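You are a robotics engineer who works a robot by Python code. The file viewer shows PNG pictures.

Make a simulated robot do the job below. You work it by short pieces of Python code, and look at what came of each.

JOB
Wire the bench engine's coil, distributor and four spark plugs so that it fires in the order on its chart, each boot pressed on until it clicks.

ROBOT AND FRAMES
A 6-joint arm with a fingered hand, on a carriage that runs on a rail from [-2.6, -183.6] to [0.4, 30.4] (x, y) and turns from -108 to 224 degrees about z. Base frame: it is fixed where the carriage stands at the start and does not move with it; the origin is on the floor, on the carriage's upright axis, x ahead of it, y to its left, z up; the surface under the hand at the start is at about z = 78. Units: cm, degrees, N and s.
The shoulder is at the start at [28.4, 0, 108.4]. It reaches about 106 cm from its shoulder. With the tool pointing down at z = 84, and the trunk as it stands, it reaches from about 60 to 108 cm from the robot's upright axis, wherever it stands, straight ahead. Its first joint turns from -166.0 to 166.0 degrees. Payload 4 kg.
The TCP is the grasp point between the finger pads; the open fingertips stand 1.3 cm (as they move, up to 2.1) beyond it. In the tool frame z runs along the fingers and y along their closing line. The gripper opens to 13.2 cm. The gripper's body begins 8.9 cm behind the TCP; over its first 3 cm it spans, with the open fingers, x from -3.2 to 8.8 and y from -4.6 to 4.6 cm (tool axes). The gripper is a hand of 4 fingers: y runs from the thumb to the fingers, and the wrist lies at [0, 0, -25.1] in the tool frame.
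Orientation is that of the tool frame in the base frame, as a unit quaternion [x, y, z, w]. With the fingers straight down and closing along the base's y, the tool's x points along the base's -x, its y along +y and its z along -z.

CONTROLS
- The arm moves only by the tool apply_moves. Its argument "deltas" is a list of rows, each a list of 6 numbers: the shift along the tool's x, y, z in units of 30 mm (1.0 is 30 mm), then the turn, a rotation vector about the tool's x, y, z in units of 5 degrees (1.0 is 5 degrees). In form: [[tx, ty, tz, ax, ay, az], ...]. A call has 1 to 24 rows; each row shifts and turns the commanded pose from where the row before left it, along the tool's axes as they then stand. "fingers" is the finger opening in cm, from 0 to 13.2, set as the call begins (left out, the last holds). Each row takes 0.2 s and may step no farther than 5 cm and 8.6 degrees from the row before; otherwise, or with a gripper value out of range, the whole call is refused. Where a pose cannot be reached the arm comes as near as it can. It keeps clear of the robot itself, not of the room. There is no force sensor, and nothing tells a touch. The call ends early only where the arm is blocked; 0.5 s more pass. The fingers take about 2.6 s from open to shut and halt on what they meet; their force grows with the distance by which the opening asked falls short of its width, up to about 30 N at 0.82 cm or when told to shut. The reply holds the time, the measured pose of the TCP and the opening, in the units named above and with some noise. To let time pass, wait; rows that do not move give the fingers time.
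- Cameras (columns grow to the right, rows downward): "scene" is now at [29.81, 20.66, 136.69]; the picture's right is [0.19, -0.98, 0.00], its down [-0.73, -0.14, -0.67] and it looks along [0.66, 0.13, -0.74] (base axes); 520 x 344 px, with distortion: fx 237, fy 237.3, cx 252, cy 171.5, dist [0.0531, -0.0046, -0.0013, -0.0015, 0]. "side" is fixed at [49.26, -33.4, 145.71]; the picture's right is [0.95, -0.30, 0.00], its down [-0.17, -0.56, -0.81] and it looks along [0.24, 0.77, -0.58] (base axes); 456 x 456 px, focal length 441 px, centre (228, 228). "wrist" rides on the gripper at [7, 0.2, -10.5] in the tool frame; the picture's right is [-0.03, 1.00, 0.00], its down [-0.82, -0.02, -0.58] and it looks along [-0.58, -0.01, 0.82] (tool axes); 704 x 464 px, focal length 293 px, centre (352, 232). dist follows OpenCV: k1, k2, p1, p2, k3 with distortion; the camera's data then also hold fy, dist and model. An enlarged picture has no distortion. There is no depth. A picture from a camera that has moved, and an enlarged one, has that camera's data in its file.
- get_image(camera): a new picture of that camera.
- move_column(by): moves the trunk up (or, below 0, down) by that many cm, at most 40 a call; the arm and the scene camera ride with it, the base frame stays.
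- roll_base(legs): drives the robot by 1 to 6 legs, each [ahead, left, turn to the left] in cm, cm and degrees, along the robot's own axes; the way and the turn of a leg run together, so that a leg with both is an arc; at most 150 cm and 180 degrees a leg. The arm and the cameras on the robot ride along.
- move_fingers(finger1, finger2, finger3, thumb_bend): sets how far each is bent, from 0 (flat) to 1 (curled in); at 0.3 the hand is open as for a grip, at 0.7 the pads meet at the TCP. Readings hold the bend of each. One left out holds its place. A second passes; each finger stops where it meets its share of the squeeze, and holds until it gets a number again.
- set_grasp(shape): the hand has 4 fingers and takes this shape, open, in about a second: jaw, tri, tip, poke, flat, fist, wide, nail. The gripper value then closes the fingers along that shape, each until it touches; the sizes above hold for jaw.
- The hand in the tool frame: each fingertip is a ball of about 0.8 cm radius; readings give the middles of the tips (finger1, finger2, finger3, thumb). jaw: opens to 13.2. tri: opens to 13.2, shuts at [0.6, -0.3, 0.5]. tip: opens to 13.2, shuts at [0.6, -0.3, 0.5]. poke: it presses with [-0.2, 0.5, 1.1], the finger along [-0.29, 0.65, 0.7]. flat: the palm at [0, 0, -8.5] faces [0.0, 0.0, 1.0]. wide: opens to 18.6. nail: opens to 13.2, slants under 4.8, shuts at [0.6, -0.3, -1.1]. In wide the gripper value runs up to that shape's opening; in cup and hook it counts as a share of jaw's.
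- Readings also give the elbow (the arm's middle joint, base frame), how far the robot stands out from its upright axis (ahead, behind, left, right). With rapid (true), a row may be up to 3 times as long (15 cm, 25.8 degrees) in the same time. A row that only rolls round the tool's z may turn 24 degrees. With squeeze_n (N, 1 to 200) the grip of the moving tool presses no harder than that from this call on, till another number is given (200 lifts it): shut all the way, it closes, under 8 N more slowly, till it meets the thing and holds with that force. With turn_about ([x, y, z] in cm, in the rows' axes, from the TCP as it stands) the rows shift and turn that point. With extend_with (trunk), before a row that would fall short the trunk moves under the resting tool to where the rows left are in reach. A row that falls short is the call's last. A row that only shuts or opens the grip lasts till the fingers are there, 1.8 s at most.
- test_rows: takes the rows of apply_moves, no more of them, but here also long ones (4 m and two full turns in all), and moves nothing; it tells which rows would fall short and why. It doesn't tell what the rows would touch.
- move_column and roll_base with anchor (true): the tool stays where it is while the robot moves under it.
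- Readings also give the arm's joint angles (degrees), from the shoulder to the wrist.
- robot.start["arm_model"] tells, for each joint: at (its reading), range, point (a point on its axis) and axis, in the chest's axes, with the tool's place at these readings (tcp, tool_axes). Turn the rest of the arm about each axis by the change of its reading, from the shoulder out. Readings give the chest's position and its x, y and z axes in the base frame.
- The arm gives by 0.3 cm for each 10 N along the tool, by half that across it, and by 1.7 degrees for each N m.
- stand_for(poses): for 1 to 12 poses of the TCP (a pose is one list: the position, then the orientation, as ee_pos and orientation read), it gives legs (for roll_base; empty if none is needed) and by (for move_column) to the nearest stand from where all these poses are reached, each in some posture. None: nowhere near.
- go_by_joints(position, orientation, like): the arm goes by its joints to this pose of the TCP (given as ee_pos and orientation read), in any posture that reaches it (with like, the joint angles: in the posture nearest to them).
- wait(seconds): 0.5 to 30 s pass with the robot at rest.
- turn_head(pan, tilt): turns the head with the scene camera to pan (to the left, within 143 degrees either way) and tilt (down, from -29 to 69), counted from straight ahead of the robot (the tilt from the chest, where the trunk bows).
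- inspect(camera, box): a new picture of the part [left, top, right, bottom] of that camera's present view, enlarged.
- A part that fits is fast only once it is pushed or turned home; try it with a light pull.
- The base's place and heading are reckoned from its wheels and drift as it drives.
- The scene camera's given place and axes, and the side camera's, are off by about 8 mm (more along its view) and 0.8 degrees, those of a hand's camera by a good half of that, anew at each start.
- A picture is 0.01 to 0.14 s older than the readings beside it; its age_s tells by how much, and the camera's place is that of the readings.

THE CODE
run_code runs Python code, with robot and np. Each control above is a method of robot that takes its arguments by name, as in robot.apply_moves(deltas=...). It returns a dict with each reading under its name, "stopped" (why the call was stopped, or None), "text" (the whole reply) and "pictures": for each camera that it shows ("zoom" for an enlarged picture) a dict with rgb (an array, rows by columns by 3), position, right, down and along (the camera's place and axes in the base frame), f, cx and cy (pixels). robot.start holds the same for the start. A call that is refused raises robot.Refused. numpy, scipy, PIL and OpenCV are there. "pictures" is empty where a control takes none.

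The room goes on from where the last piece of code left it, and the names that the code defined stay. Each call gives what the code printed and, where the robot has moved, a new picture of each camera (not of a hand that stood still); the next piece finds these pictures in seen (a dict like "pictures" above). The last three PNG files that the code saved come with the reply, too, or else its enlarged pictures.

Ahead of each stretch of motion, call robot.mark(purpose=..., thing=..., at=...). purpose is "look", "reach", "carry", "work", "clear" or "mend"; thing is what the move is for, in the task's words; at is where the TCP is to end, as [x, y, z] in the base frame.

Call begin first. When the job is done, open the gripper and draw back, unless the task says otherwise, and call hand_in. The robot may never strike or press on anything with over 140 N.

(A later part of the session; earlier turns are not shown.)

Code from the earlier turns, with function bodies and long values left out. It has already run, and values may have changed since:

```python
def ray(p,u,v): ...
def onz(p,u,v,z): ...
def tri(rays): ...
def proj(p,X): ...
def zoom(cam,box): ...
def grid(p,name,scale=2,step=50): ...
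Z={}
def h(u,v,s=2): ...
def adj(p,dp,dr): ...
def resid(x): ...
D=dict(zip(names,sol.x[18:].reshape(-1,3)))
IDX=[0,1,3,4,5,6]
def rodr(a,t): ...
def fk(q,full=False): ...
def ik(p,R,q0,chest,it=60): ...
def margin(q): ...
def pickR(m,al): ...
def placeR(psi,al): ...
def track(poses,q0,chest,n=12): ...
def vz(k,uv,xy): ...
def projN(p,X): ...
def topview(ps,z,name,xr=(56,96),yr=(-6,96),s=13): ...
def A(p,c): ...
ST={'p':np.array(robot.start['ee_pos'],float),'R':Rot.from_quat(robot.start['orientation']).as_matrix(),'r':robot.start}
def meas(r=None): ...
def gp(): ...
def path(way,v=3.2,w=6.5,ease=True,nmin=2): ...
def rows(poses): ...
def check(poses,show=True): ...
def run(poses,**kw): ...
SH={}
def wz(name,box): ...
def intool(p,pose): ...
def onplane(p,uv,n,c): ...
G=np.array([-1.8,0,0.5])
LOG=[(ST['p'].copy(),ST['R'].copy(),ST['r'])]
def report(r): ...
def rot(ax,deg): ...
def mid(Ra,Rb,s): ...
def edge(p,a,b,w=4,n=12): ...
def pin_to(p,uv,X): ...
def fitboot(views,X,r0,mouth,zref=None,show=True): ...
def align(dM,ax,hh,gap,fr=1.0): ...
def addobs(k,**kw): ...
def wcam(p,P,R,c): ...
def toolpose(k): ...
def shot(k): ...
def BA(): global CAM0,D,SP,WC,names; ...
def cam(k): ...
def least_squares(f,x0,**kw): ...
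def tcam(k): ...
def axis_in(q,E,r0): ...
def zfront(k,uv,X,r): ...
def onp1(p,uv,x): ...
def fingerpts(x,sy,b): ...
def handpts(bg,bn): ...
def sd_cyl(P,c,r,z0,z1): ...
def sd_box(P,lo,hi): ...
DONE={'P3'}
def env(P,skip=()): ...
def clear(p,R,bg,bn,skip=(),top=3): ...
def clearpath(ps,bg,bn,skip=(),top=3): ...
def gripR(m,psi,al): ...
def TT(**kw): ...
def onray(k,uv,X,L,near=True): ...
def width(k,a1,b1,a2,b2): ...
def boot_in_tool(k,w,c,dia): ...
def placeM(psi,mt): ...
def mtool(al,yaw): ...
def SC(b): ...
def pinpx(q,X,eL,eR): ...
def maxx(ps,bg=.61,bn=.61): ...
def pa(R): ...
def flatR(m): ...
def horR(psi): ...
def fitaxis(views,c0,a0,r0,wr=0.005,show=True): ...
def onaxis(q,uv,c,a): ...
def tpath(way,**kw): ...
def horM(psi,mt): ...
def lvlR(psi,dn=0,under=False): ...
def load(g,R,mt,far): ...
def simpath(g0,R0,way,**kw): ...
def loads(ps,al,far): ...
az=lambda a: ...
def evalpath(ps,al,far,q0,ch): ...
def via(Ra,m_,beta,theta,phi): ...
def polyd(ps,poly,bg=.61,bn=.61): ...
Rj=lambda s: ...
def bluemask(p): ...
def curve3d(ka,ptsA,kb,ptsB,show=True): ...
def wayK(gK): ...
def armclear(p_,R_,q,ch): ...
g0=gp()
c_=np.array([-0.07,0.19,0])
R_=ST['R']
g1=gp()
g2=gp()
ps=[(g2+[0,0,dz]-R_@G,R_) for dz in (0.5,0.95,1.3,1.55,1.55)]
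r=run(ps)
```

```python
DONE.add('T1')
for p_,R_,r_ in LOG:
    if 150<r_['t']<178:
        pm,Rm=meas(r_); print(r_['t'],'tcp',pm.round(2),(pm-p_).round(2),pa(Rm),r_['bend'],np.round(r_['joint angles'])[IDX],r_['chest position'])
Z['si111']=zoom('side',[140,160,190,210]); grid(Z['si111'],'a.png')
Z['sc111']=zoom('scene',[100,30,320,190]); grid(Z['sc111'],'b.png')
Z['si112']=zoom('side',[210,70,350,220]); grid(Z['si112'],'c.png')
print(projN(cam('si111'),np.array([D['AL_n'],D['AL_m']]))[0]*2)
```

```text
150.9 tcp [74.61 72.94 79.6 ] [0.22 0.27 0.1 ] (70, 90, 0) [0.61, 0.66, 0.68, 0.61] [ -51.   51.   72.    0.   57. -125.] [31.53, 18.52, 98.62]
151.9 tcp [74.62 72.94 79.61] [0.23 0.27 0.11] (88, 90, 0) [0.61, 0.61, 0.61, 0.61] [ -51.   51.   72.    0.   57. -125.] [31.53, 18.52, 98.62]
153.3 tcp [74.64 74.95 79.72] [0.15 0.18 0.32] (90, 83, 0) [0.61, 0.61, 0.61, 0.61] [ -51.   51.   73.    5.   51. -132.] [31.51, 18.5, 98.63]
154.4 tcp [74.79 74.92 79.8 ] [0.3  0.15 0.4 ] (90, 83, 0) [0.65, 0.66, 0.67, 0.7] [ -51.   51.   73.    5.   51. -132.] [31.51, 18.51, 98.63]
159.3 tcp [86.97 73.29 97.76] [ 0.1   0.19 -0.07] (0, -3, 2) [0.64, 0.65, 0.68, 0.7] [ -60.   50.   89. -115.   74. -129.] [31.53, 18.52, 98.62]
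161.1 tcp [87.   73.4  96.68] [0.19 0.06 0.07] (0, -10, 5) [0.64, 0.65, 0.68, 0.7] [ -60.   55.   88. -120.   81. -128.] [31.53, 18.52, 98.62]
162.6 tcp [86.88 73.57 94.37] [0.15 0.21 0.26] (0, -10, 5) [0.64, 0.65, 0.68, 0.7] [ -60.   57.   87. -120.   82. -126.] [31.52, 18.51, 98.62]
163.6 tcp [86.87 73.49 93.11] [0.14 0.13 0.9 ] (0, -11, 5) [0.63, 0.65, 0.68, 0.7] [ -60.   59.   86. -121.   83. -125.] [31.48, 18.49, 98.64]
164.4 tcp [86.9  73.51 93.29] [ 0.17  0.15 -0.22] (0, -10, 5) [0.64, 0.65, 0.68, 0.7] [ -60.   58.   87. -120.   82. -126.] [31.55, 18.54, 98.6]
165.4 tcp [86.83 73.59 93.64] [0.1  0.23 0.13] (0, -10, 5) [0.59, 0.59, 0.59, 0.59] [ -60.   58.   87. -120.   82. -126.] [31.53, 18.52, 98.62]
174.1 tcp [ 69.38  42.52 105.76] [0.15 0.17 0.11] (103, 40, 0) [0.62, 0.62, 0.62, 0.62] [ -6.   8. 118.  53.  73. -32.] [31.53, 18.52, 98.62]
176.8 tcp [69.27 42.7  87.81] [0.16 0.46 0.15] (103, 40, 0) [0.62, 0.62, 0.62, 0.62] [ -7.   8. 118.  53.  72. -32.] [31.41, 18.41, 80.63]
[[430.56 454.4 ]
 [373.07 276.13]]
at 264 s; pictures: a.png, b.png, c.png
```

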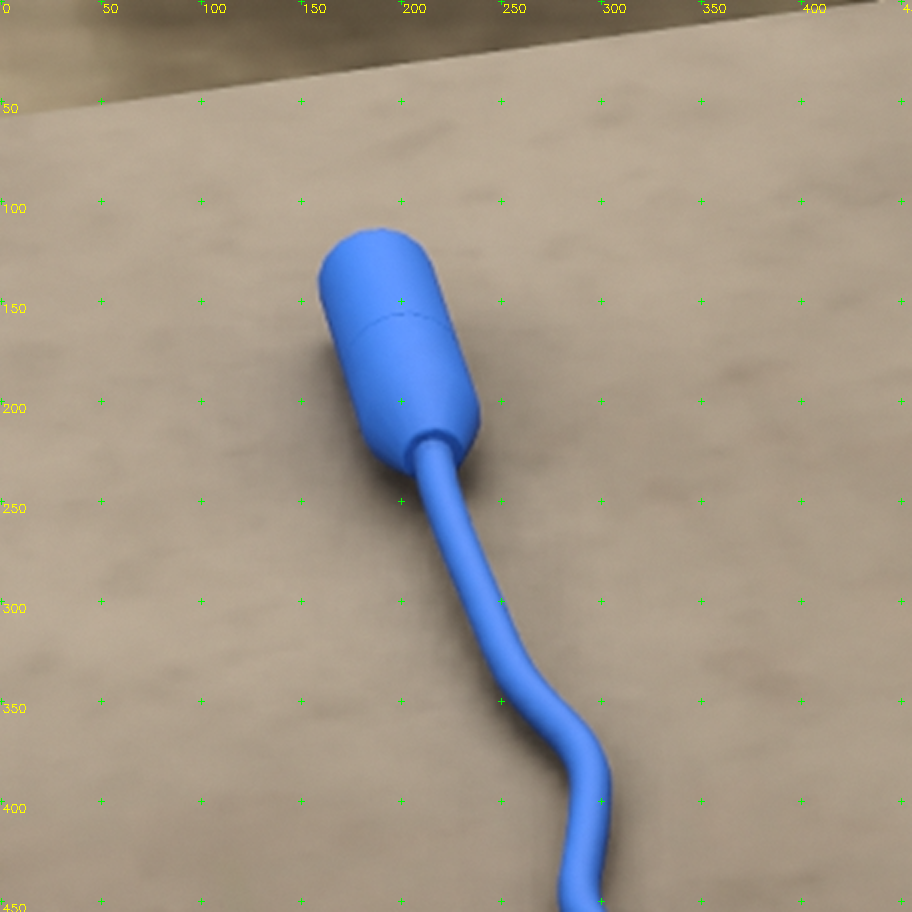

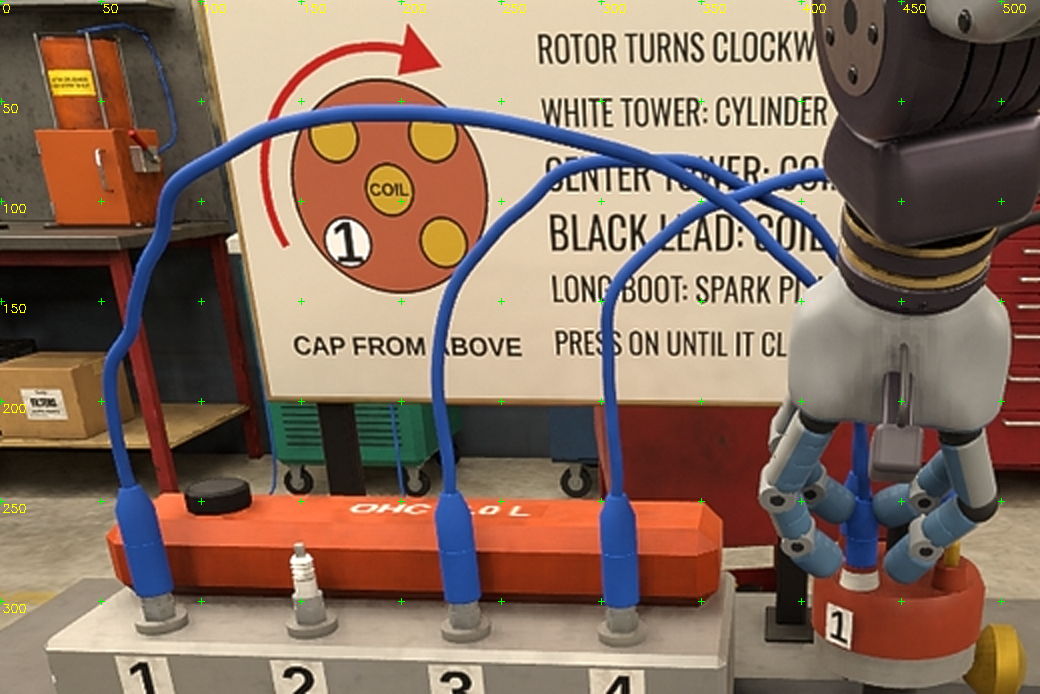

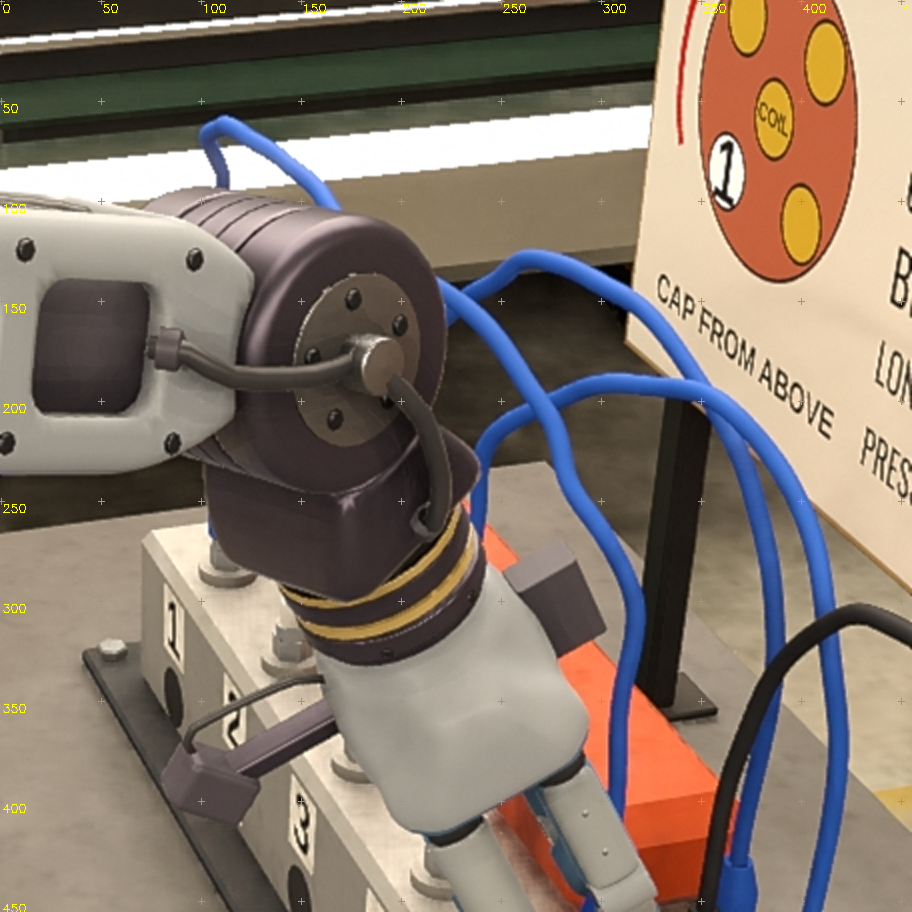

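```python
c=cam('si111'); N=onz(c,*h(433,455),78.98); Mo=onz(c,*h(376,280),78.98); print(N,Mo,np.linalg.norm(N-Mo))
N=np.array([65.9,82.15,78.98]); Mo=np.array([66.17,88.45,78.98]); m=(Mo-N)/np.linalg.norm(Mo-N); az=np.degrees(np.arctan2(m[1],m[0])); print(az)
ch=np.array(ST['r']['chest position']); q0=np.array(ST['r']['joint angles'])[IDX]
Rk=placeR(az,89); Tk=Mo-4.0*m; Tk[2]=79.4
Th=Tk+[0,-0.5,3.5]
qk,e=ik(Th,Rk,[-62,52,38,0,85,-115],ch); print(qk.round(0),e, ik(Tk,Rk,qk,ch))
R0=ST['R']; g0=gp(); g1=g0+[-4.5,0,0.6]
qa,_=ik(g1-R0@G,R0,q0,ch)
way=[(g1-R0@G,R0)]
for s,p_ in [(.25,[74.5,43,95.5]),(.6,[68.5,64,92.0]),(.9,[66.3,80,86.5])]:
    way.append((p_,fk(qa+(qk-qa)*s)[1]))
way.append((Th,Rk))
ps=tpath(way,v=3.9); o=check(ps); print([pa(R) for _,R in way])
print(clearpath(ps,.61,.61,skip=('T1',),top=5)); print([armclear(p_,R_,o[i,:6],ch)[0][0] for i,(p_,R_) in enumerate(ps)])
print(np.array([p_+R_@[0,0,-25.1] for p_,R_ in ps]).round(0)[::2])
# the place pose
Rp=horM(0,(-4.0,0,0.15)); Tp=D['P2']+[0,0,1.6]-Rp@np.array([-4.0,0,0.45]); print(Tp,ik(Tp,Rp,[-55,40,95,-115,74,-129],ch))
Tp2=Tp-[0,0,5.3]; q_,e=ik(Tp2,Rp,[-55,40,95,-115,74,-129],ch); print(q_.round(0),clear(Tp2,Rp,.65,.68,skip=('P2',)),armclear(Tp2,Rp,q_,ch))
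```

```text
[65.94 82.22 78.98] [66.15 88.36 78.98] 6.140006953384653
87.54596832547297
[ -62.   53.   36.    0.   91. -116.] 3.000323971096013e-05 (array([ -62.22,   53.25,   40.16,    0.43,   85.69, -115.36]), np.float64(4.159144822457242e-06))
n 19 end q [ -62.   53.   36.    0.   91. -116.] err 0.0 max dq 8.8 margin 24.0 min|J5| 49.0
[(3, 63, 3), (11, 69, -2), (26, 78, -5), (47, 87, -2), (88, 89, 0)]
[((2.07, 0), ('grip', 'T2')), ((2.17, 0), ('grip', 'TC')), ((2.62, 0), ('free', 'cap')), ((2.7, 0), ('grip', 'TCc')), ((3.49, 18), ('free', 'table'))]
[15.7, 17.7, 19.2, 20.4, 21.7, 22.1, 22.3, 22.5, 22.6, 22.2, 22.1, 22.4, 21.9, 20.5, 19.4, 18.8, 18.3, 18.0, 17.9]
[[ 72.  33. 117.]
 [ 68.  33. 118.]
 [ 66.  39. 119.]
 [ 65.  45. 119.]
 [ 64.  52. 118.]
 [ 64.  59. 117.]
 [ 64.  66. 116.]
 [ 65.  74. 114.]
 [ 65.  81. 111.]
 [ 66.  84. 108.]]
[87.21 64.11 97.78] (array([ -56.12,   25.67,   99.45, -109.26,   61.5 , -140.6 ]), np.float64(5.596272047387828e-05))
[ -56.   29.  102. -113.   64. -134.] [(1.95, 'grip', 'cover'), (2.53, 'grip', 'block'), (2.58, 'free', 'cover')] [(7.9, 'table'), (15.9, 'block')]
at 264 s; pictures: none, as the robot has not moved
```

```python
ps=tpath(way,v=3.4); print(len(ps))
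robot.mark(purpose='clear',thing='short boot of lead 1',at=list((g1-R0@G).round(1)))
r=robot.move_fingers(finger2=0.62,finger3=0.62); report(r)
robot.mark(purpose='reach',thing='long boot of lead 2',at=list(Th.round(1)))
r=run(ps,fingers=3.1)
wz('wr113_a',[250,120,460,330]); grid(Z['wr113_a'],'a.png')
Z['si113']=zoom('side',[135,150,190,205]); grid(Z['si113'],'b.png')
print(r['fingertips'])
```

```text
21
t 265.0 stopped None grip pt [87.27 33.03 95.16] dev [0.12 0.11 0.17] rot dev [ 0.36 -0.27  0.07] w 2.11 bend [0.64, 0.62, 0.62, 0.63] q [-17.9, 4.2, 0.0, 100.7, -9.3, 48.6, -63.4] chest [31.41, 18.41, 80.62]
t 269.7 stopped None grip pt [66.09 85.87 82.61] dev [0.01 0.11 0.17] rot dev [ 0.13 -0.31  0.02] w 3.12 bend [0.61, 0.61, 0.61, 0.6] q [-61.7, 52.6, 0.0, 36.0, 0.2, 90.2, -115.4] chest [31.41, 18.41, 80.62]
[[1.85, 2.32, 0.44], [-1.74, 2.28, 0.53], [-1.83, -2.26, 0.54], [1.8, -2.34, 0.48]]
at 270 s; pictures: scene, wrist, side, a.png, b.png
```

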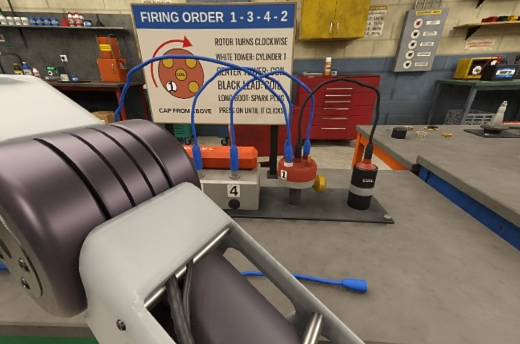

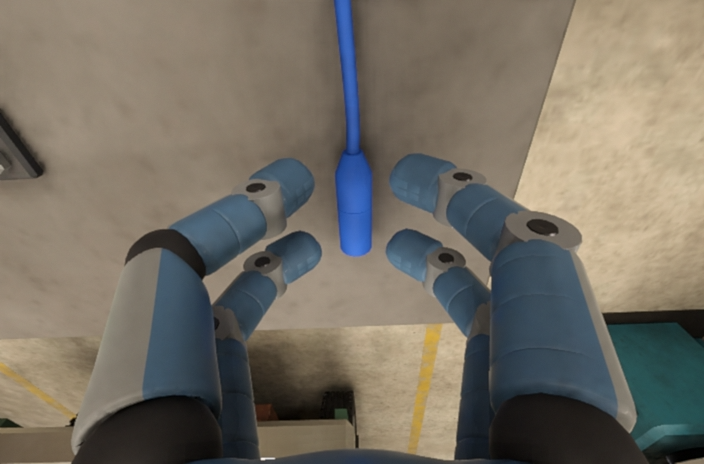

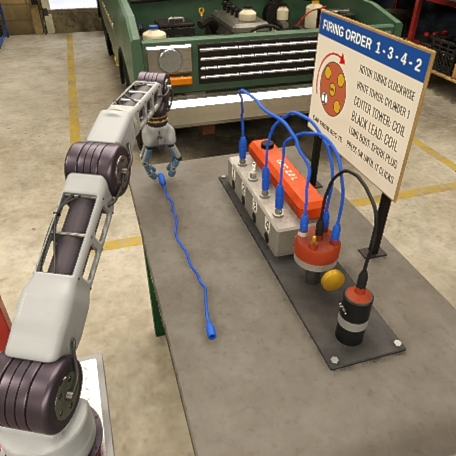

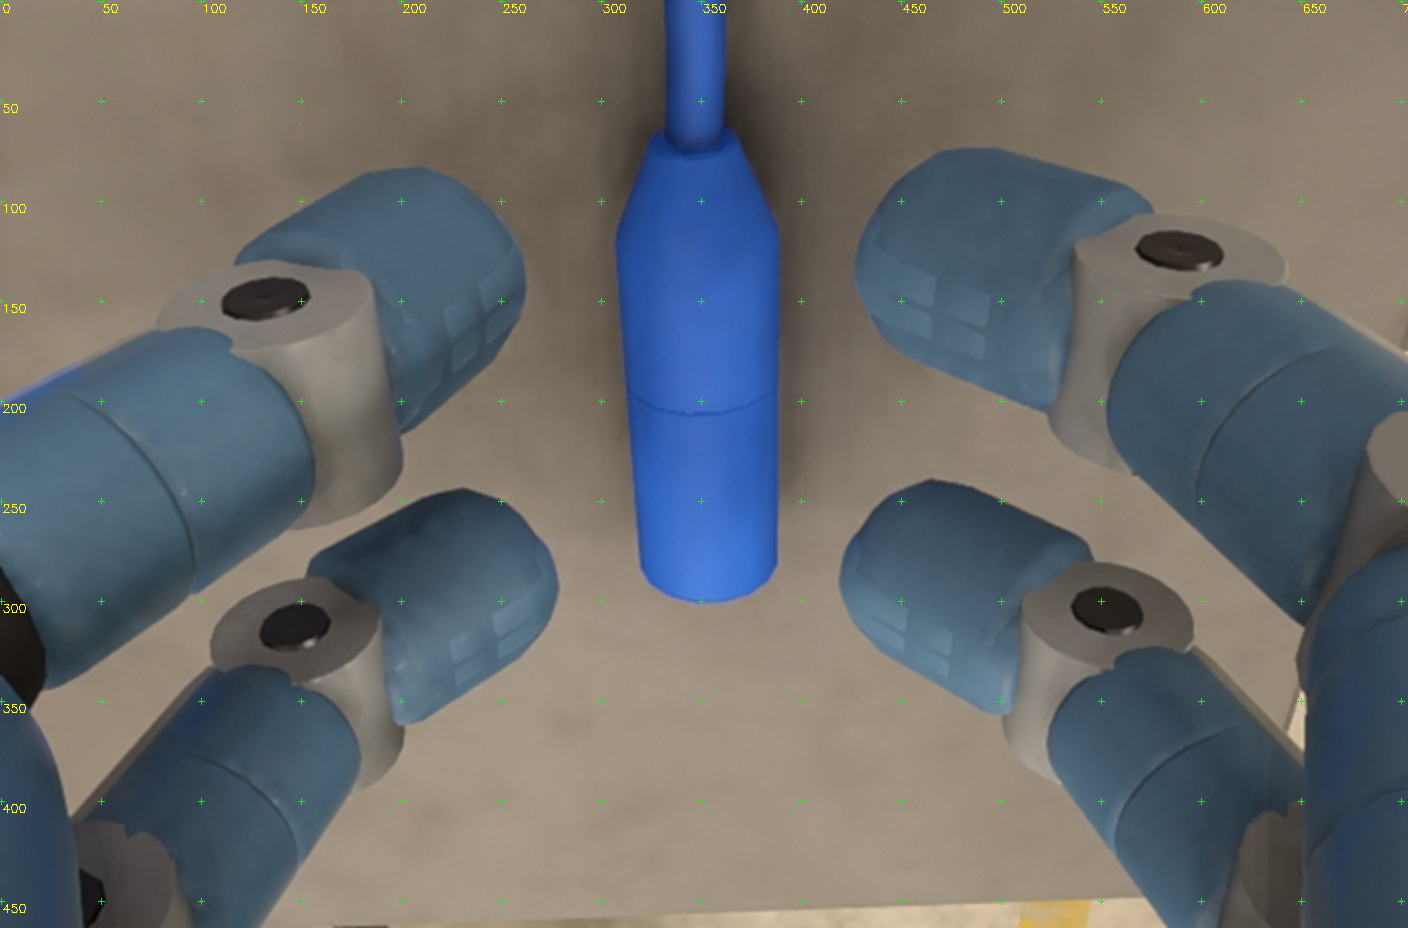

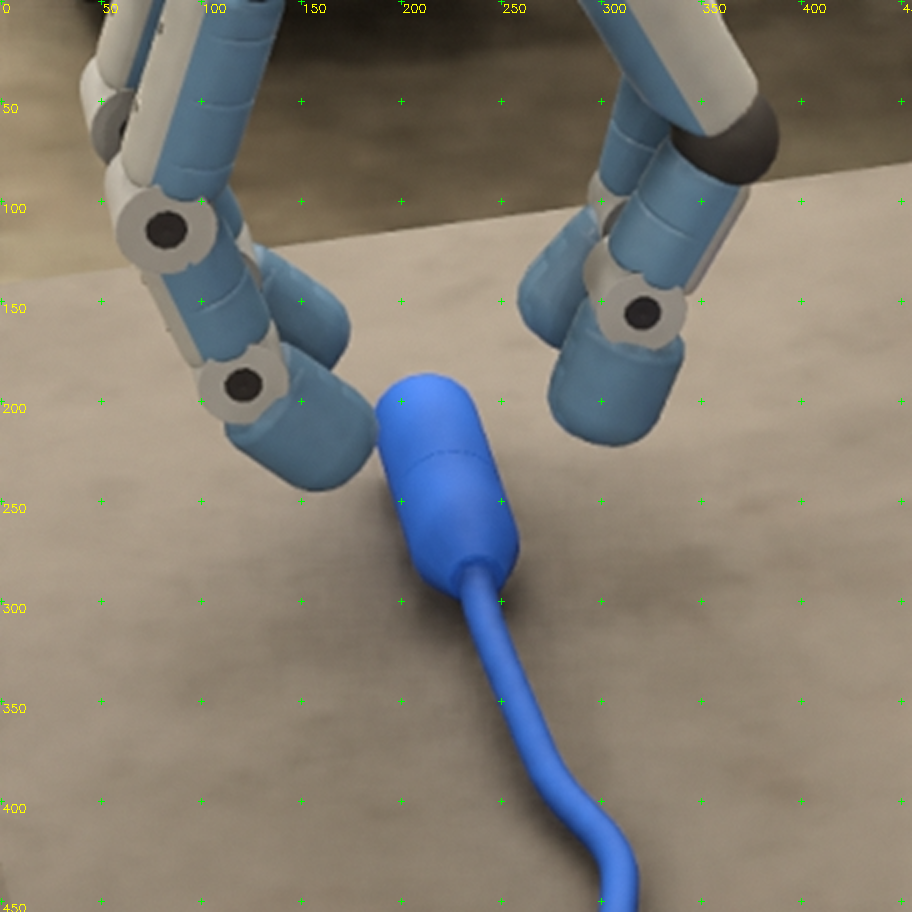

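```python
c=cam('wr113_a')
N=onz(c,*h(694,139),78.98); Mo=onz(c,*h(709,563),78.98); print(N,Mo,np.linalg.norm(N-Mo),'shoulder',onz(c,*h(698,238),78.98))
print('width',np.linalg.norm(onz(c,*h(627,390),78.98)-onz(c,*h(779,386),78.98)))
m=(Mo-N)/np.linalg.norm(Mo-N); az=np.degrees(np.arctan2(m[1],m[0])); print(az,meas()[0])
for k in SH:
    p_,R_=SH[k]
    if abs(p_[1]-74.5)<2 and p_[2]<99: print(k,p_.round(2),pa(R_))
```

```text
[65.98 82.32 78.98] [66.17 88.6  78.98] 6.284306541949907 shoulder [66.01 83.55 78.98]
width 1.9724234125411058
88.28442871001218 [66.01 84.06 83.07]
wr63_a [74.62 72.94 79.61] (88, 90, 0)
wr64_a [74.79 74.92 79.8 ] (90, 83, 0)
wr65_a [86.97 73.29 97.76] (0, -3, 2)
wr66_a [87.   73.4  96.68] (0, -10, 5)
wr67_a [86.87 73.49 93.11] (0, -11, 5)
wr67_b [86.87 73.49 93.11] (0, -11, 5)
wr68_b [86.9  73.51 93.29] (0, -10, 5)
at 270 s; pictures: none, as the robot has not moved
```

```python
grid(Z['wr64_a'],'a.png',scale=1); grid(Z['wr65_a'],'b.png',scale=1); grid(Z['wr67_a'],'c.png',scale=1)
for k in ['wr64_a','wr65_a','wr67_a']: print(k,Z[k]['f'],Z[k]['cx'],Z[k]['cy'])
for p_,R_,r_ in LOG:
    if 153<r_['t']<165: print(r_['t'],r_['fingertips'])
```

```text
wr64_a 522.8 355.6 217.7
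wr65_a 522.8 346.6 164.2
wr67_a 591.0 345.9 165.4
153.3 [[1.86, 2.17, 0.54], [-1.82, 2.31, 0.5], [-1.83, -2.34, 0.5], [1.95, -2.18, 0.48]]
154.4 [[1.78, 1.6, 0.61], [-1.77, 1.6, 0.29], [-1.7, -1.4, 0.29], [1.8, -1.02, 0.58]]
159.3 [[1.77, 1.72, 0.75], [-1.86, 1.65, 0.26], [-1.81, -1.34, 0.28], [1.8, -0.74, 0.74]]
161.1 [[1.77, 1.72, 0.75], [-1.86, 1.65, 0.26], [-1.81, -1.34, 0.28], [1.8, -0.74, 0.74]]
162.6 [[1.77, 1.72, 0.75], [-1.86, 1.65, 0.26], [-1.81, -1.34, 0.28], [1.8, -0.74, 0.74]]
163.6 [[1.77, 1.72, 0.75], [-1.86, 1.65, 0.26], [-1.81, -1.34, 0.28], [1.92, -0.7, 0.63]]
164.4 [[1.78, 1.65, 0.82], [-1.86, 1.65, 0.26], [-1.81, -1.34, 0.28], [1.78, -0.74, 0.71]]
at 270 s; pictures: a.png, b.png, c.png
```

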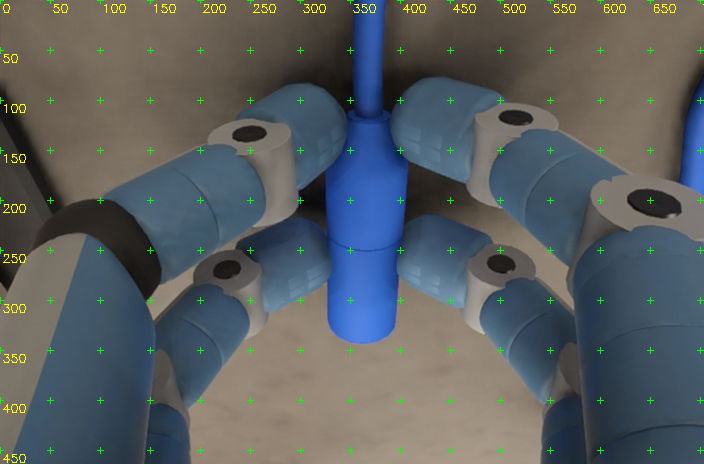

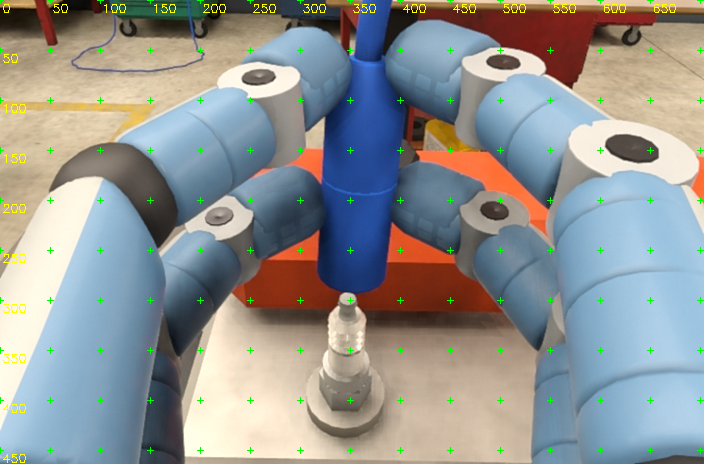

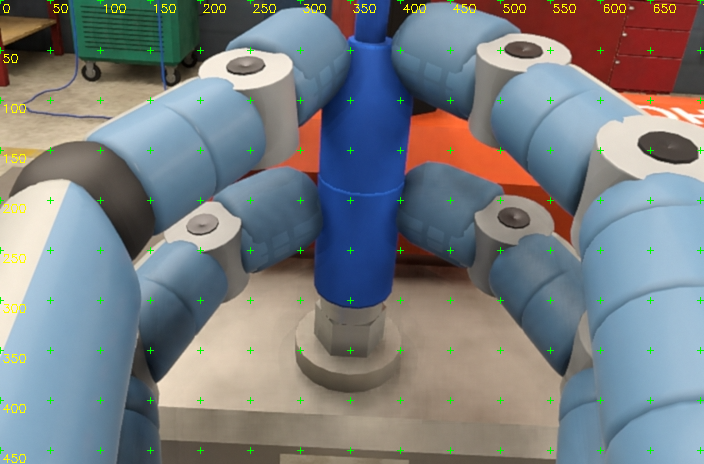

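```python
Rk=placeR(az,89.5); Tk=Mo-3.95*m-np.array([0.01,0.11,0]); Tk[2]=79.35
ps=tpath([(Tk+[0,-0.05,1.2],Rk),(Tk,Rk)],v=1.2); print(len(ps))
robot.mark(purpose='reach',thing='long boot of lead 2',at=list(Tk.round(1)))
r=run(ps); print(meas()[0],r['fingertips'])
wz('wr114_a',[250,120,460,330]); grid(Z['wr114_a'],'a.png')
Z['si114']=zoom('side',[135,150,190,205]); grid(Z['si114'],'b.png')
```

```text
6
t 271.2 stopped None grip pt [66.09 86.58 79.05] dev [0.   0.24 0.18] rot dev [ 0.15 -0.16  0.18] w 3.12 bend [0.61, 0.61, 0.61, 0.6] q [-61.9, 54.5, 0.0, 37.5, 0.3, 87.3, -116.0] chest [31.41, 18.41, 80.62]
[66.04 84.78 79.53] [[1.85, 2.32, 0.44], [-1.74, 2.28, 0.53], [-1.83, -2.26, 0.54], [1.8, -2.34, 0.48]]
at 271 s; pictures: scene, wrist, side, a.png, b.png
```

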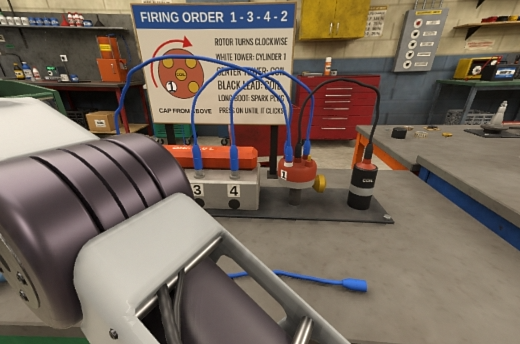

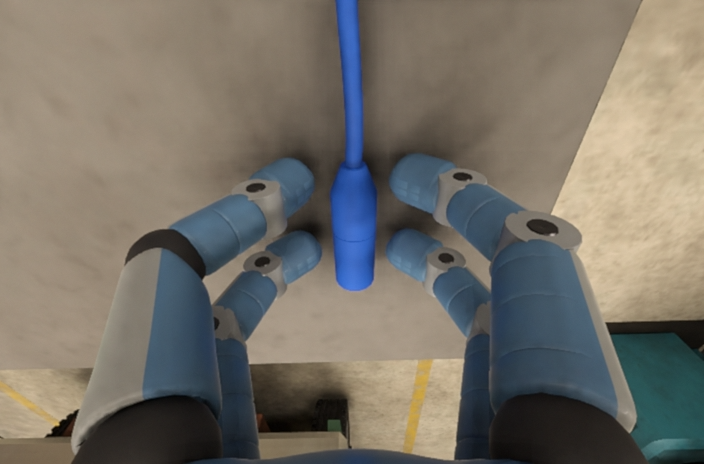

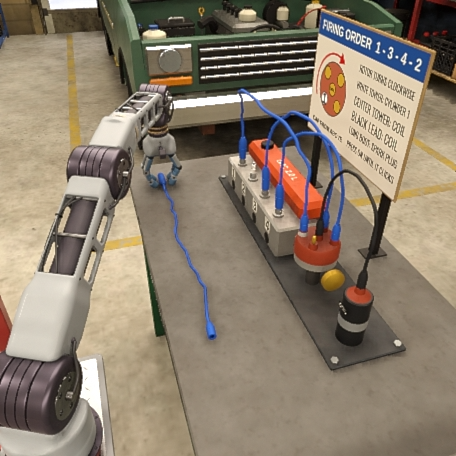

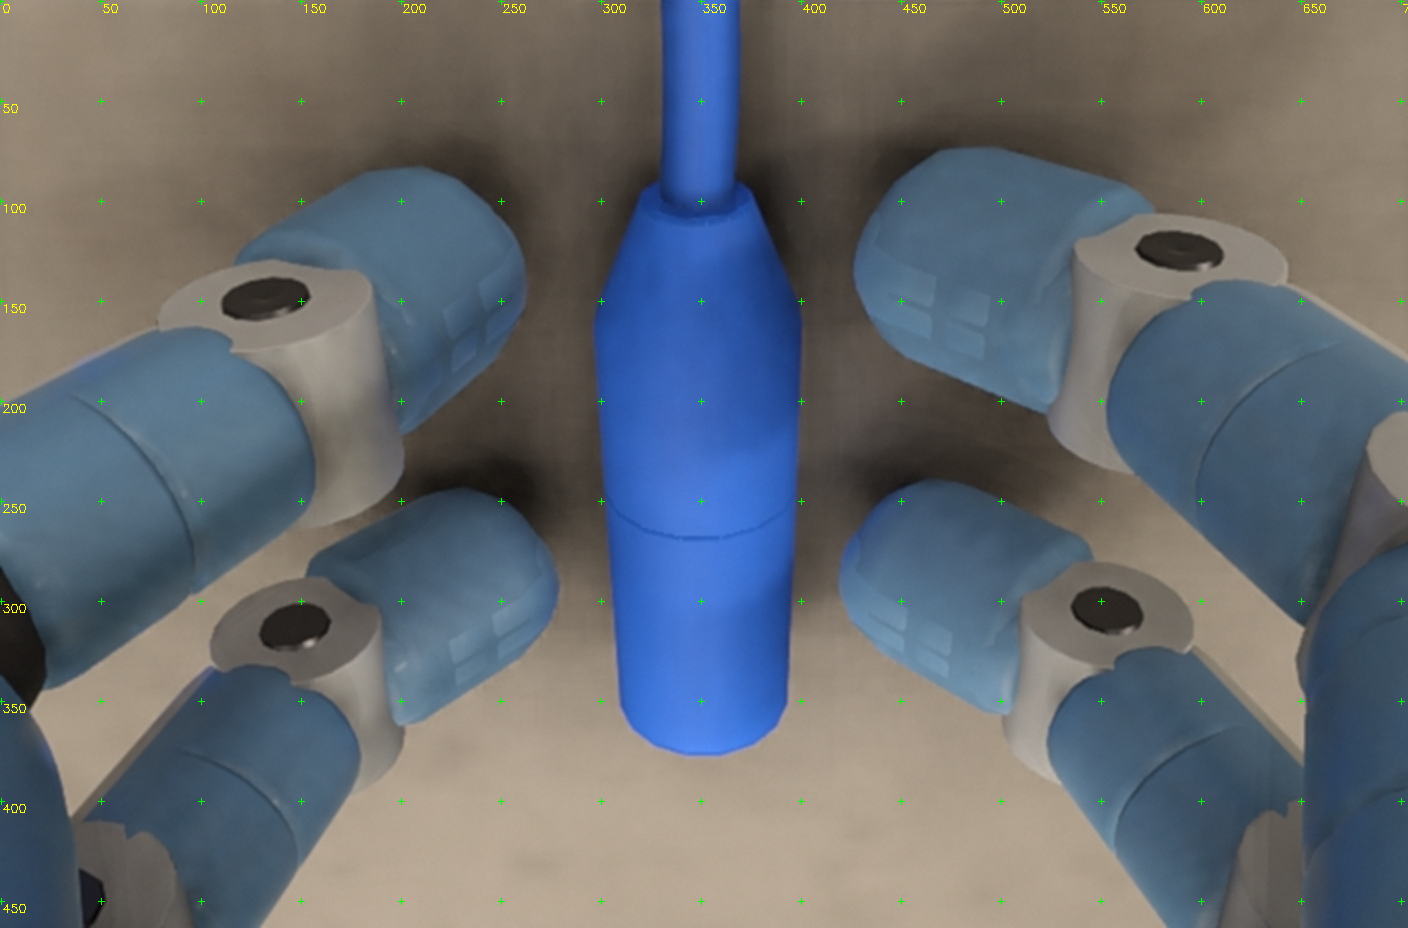

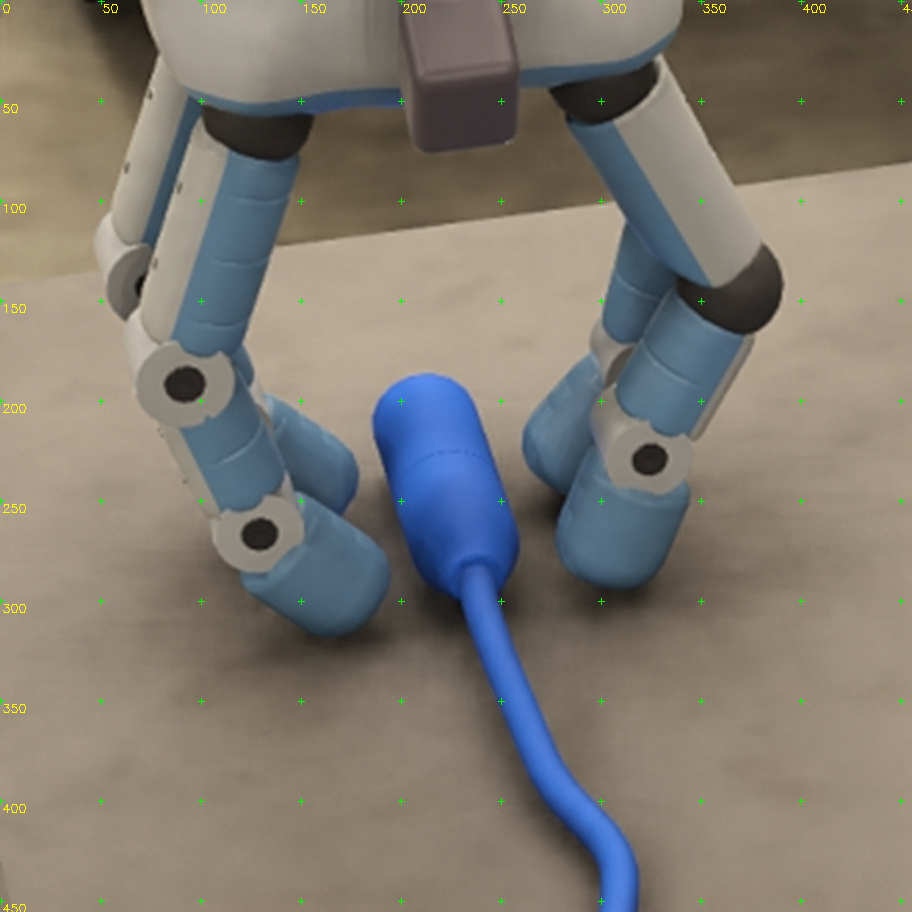

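```python
r=run([(ST['p']+[0,-0.1,-0.12],Rk)])
r=robot.move_fingers(finger1=0.85,finger2=0.85,finger3=0.85,thumb_bend=0.85); report(r); print(meas()[0],r['fingertips'])
wz('wr115_a',[250,120,460,330]); grid(Z['wr115_a'],'a.png')
Z['si115']=zoom('side',[135,150,190,205]); grid(Z['si115'],'b.png')
```

```text
t 271.6 stopped None grip pt [66.16 86.5  78.92] dev [0.07 0.26 0.17] rot dev [ 0.15 -0.16  0.18] w 3.12 bend [0.61, 0.61, 0.61, 0.6] q [-61.9, 54.3, 0.0, 38.2, 0.3, 86.9, -116.0] chest [31.41, 18.41, 80.62]
t 272.7 stopped None grip pt [66.17 86.51 79.12] dev [0.08 0.27 0.37] rot dev [0.15 0.   0.18] w 0.85 bend [0.59, 0.6, 0.73, 0.73] q [-61.9, 54.3, 0.0, 38.1, 0.3, 87.0, -116.1] chest [31.41, 18.4, 80.63]
[66.12 84.71 79.6 ] [[1.83, 2.61, 0.57], [-1.72, 2.42, 0.67], [-1.78, -0.46, -0.2], [1.9, 0.7, -0.89]]
at 273 s; pictures: scene, wrist, side, a.png, b.png
```

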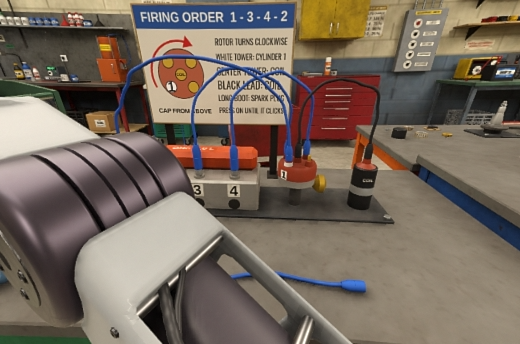

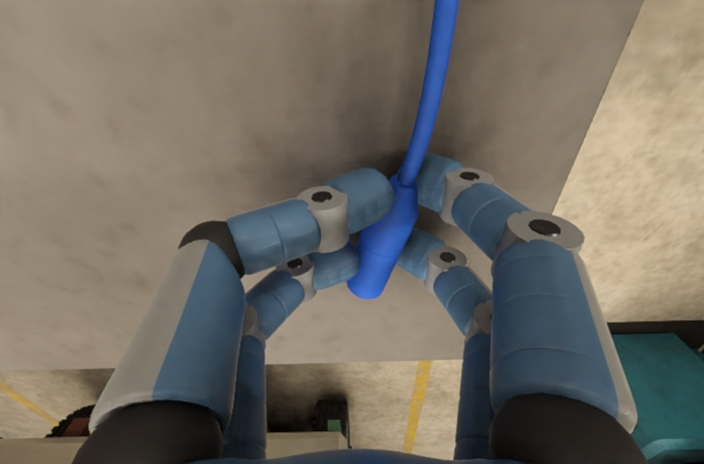

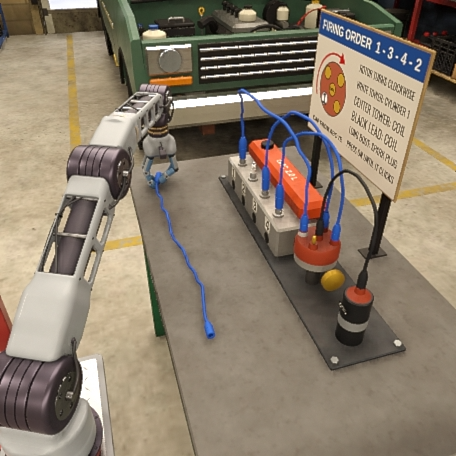

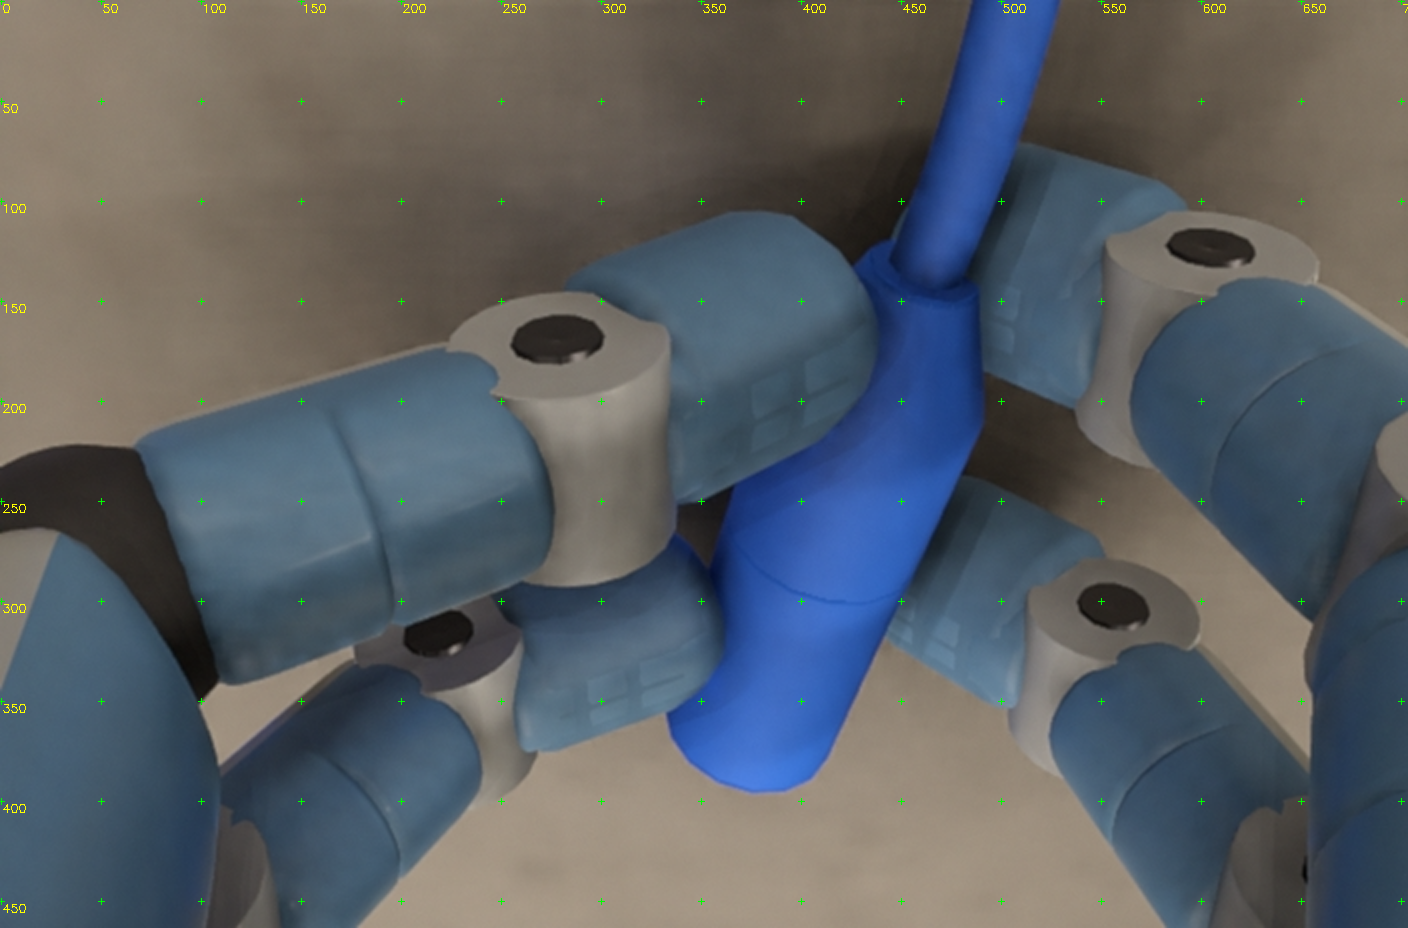

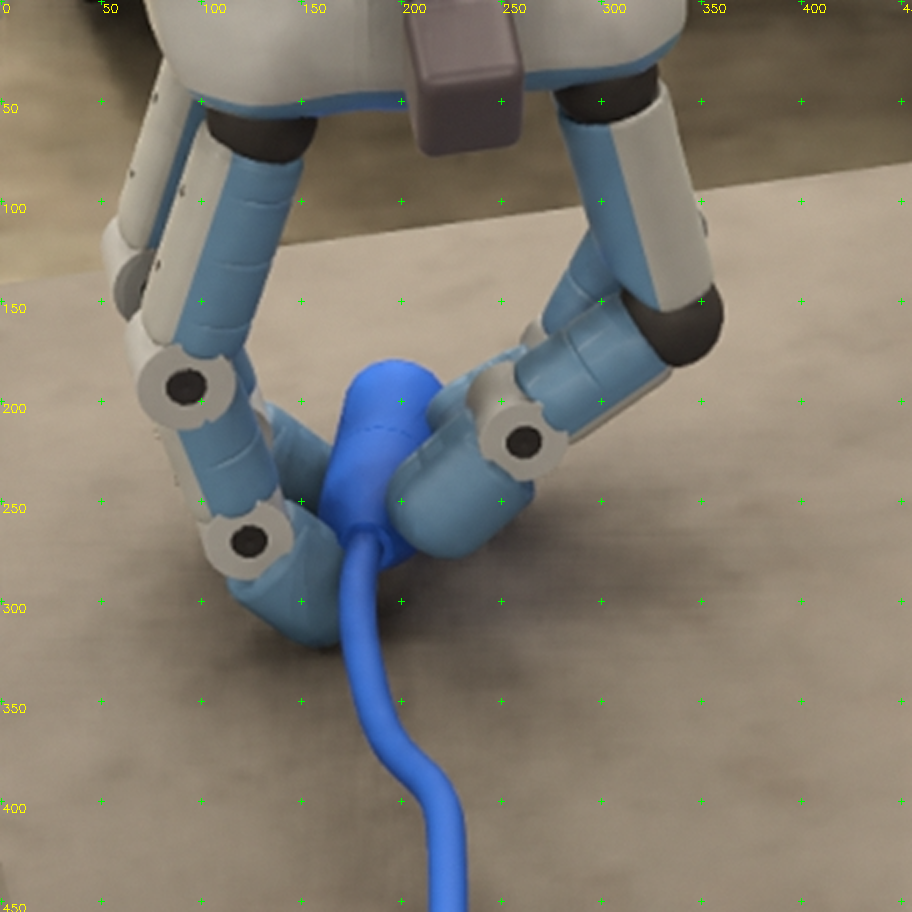

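```python
robot.mark(purpose='mend',thing='long boot of lead 2',at=list((ST['p']+[0,0,0.2]).round(1)))
r=run([(ST['p']+[0,0,0.2],Rk),(ST['p']+[0,0,0.2],Rk),(ST['p']+[0,0,0.2],Rk)],fingers=2.4); print(meas()[0],r['fingertips'])
wz('wr116_a',[250,120,460,330]); grid(Z['wr116_a'],'a.png')
Z['si116']=zoom('side',[135,150,190,205]); grid(Z['si116'],'b.png')
```

```text
t 274.0 stopped None grip pt [66.12 86.51 79.25] dev [0.03 0.27 0.3 ] rot dev [ 0.15 -0.16  0.18] w 2.56 bend [0.63, 0.63, 0.62, 0.62] q [-61.9, 54.2, 0.0, 37.9, 0.3, 87.2, -116.1] chest [31.41, 18.41, 80.62]
[66.07 84.71 79.73] [[1.82, 2.04, 0.54], [-1.75, 1.98, 0.54], [-1.81, -2.11, 0.57], [1.9, -2.1, 0.52]]
at 274 s; pictures: scene, wrist, side, a.png, b.png
```

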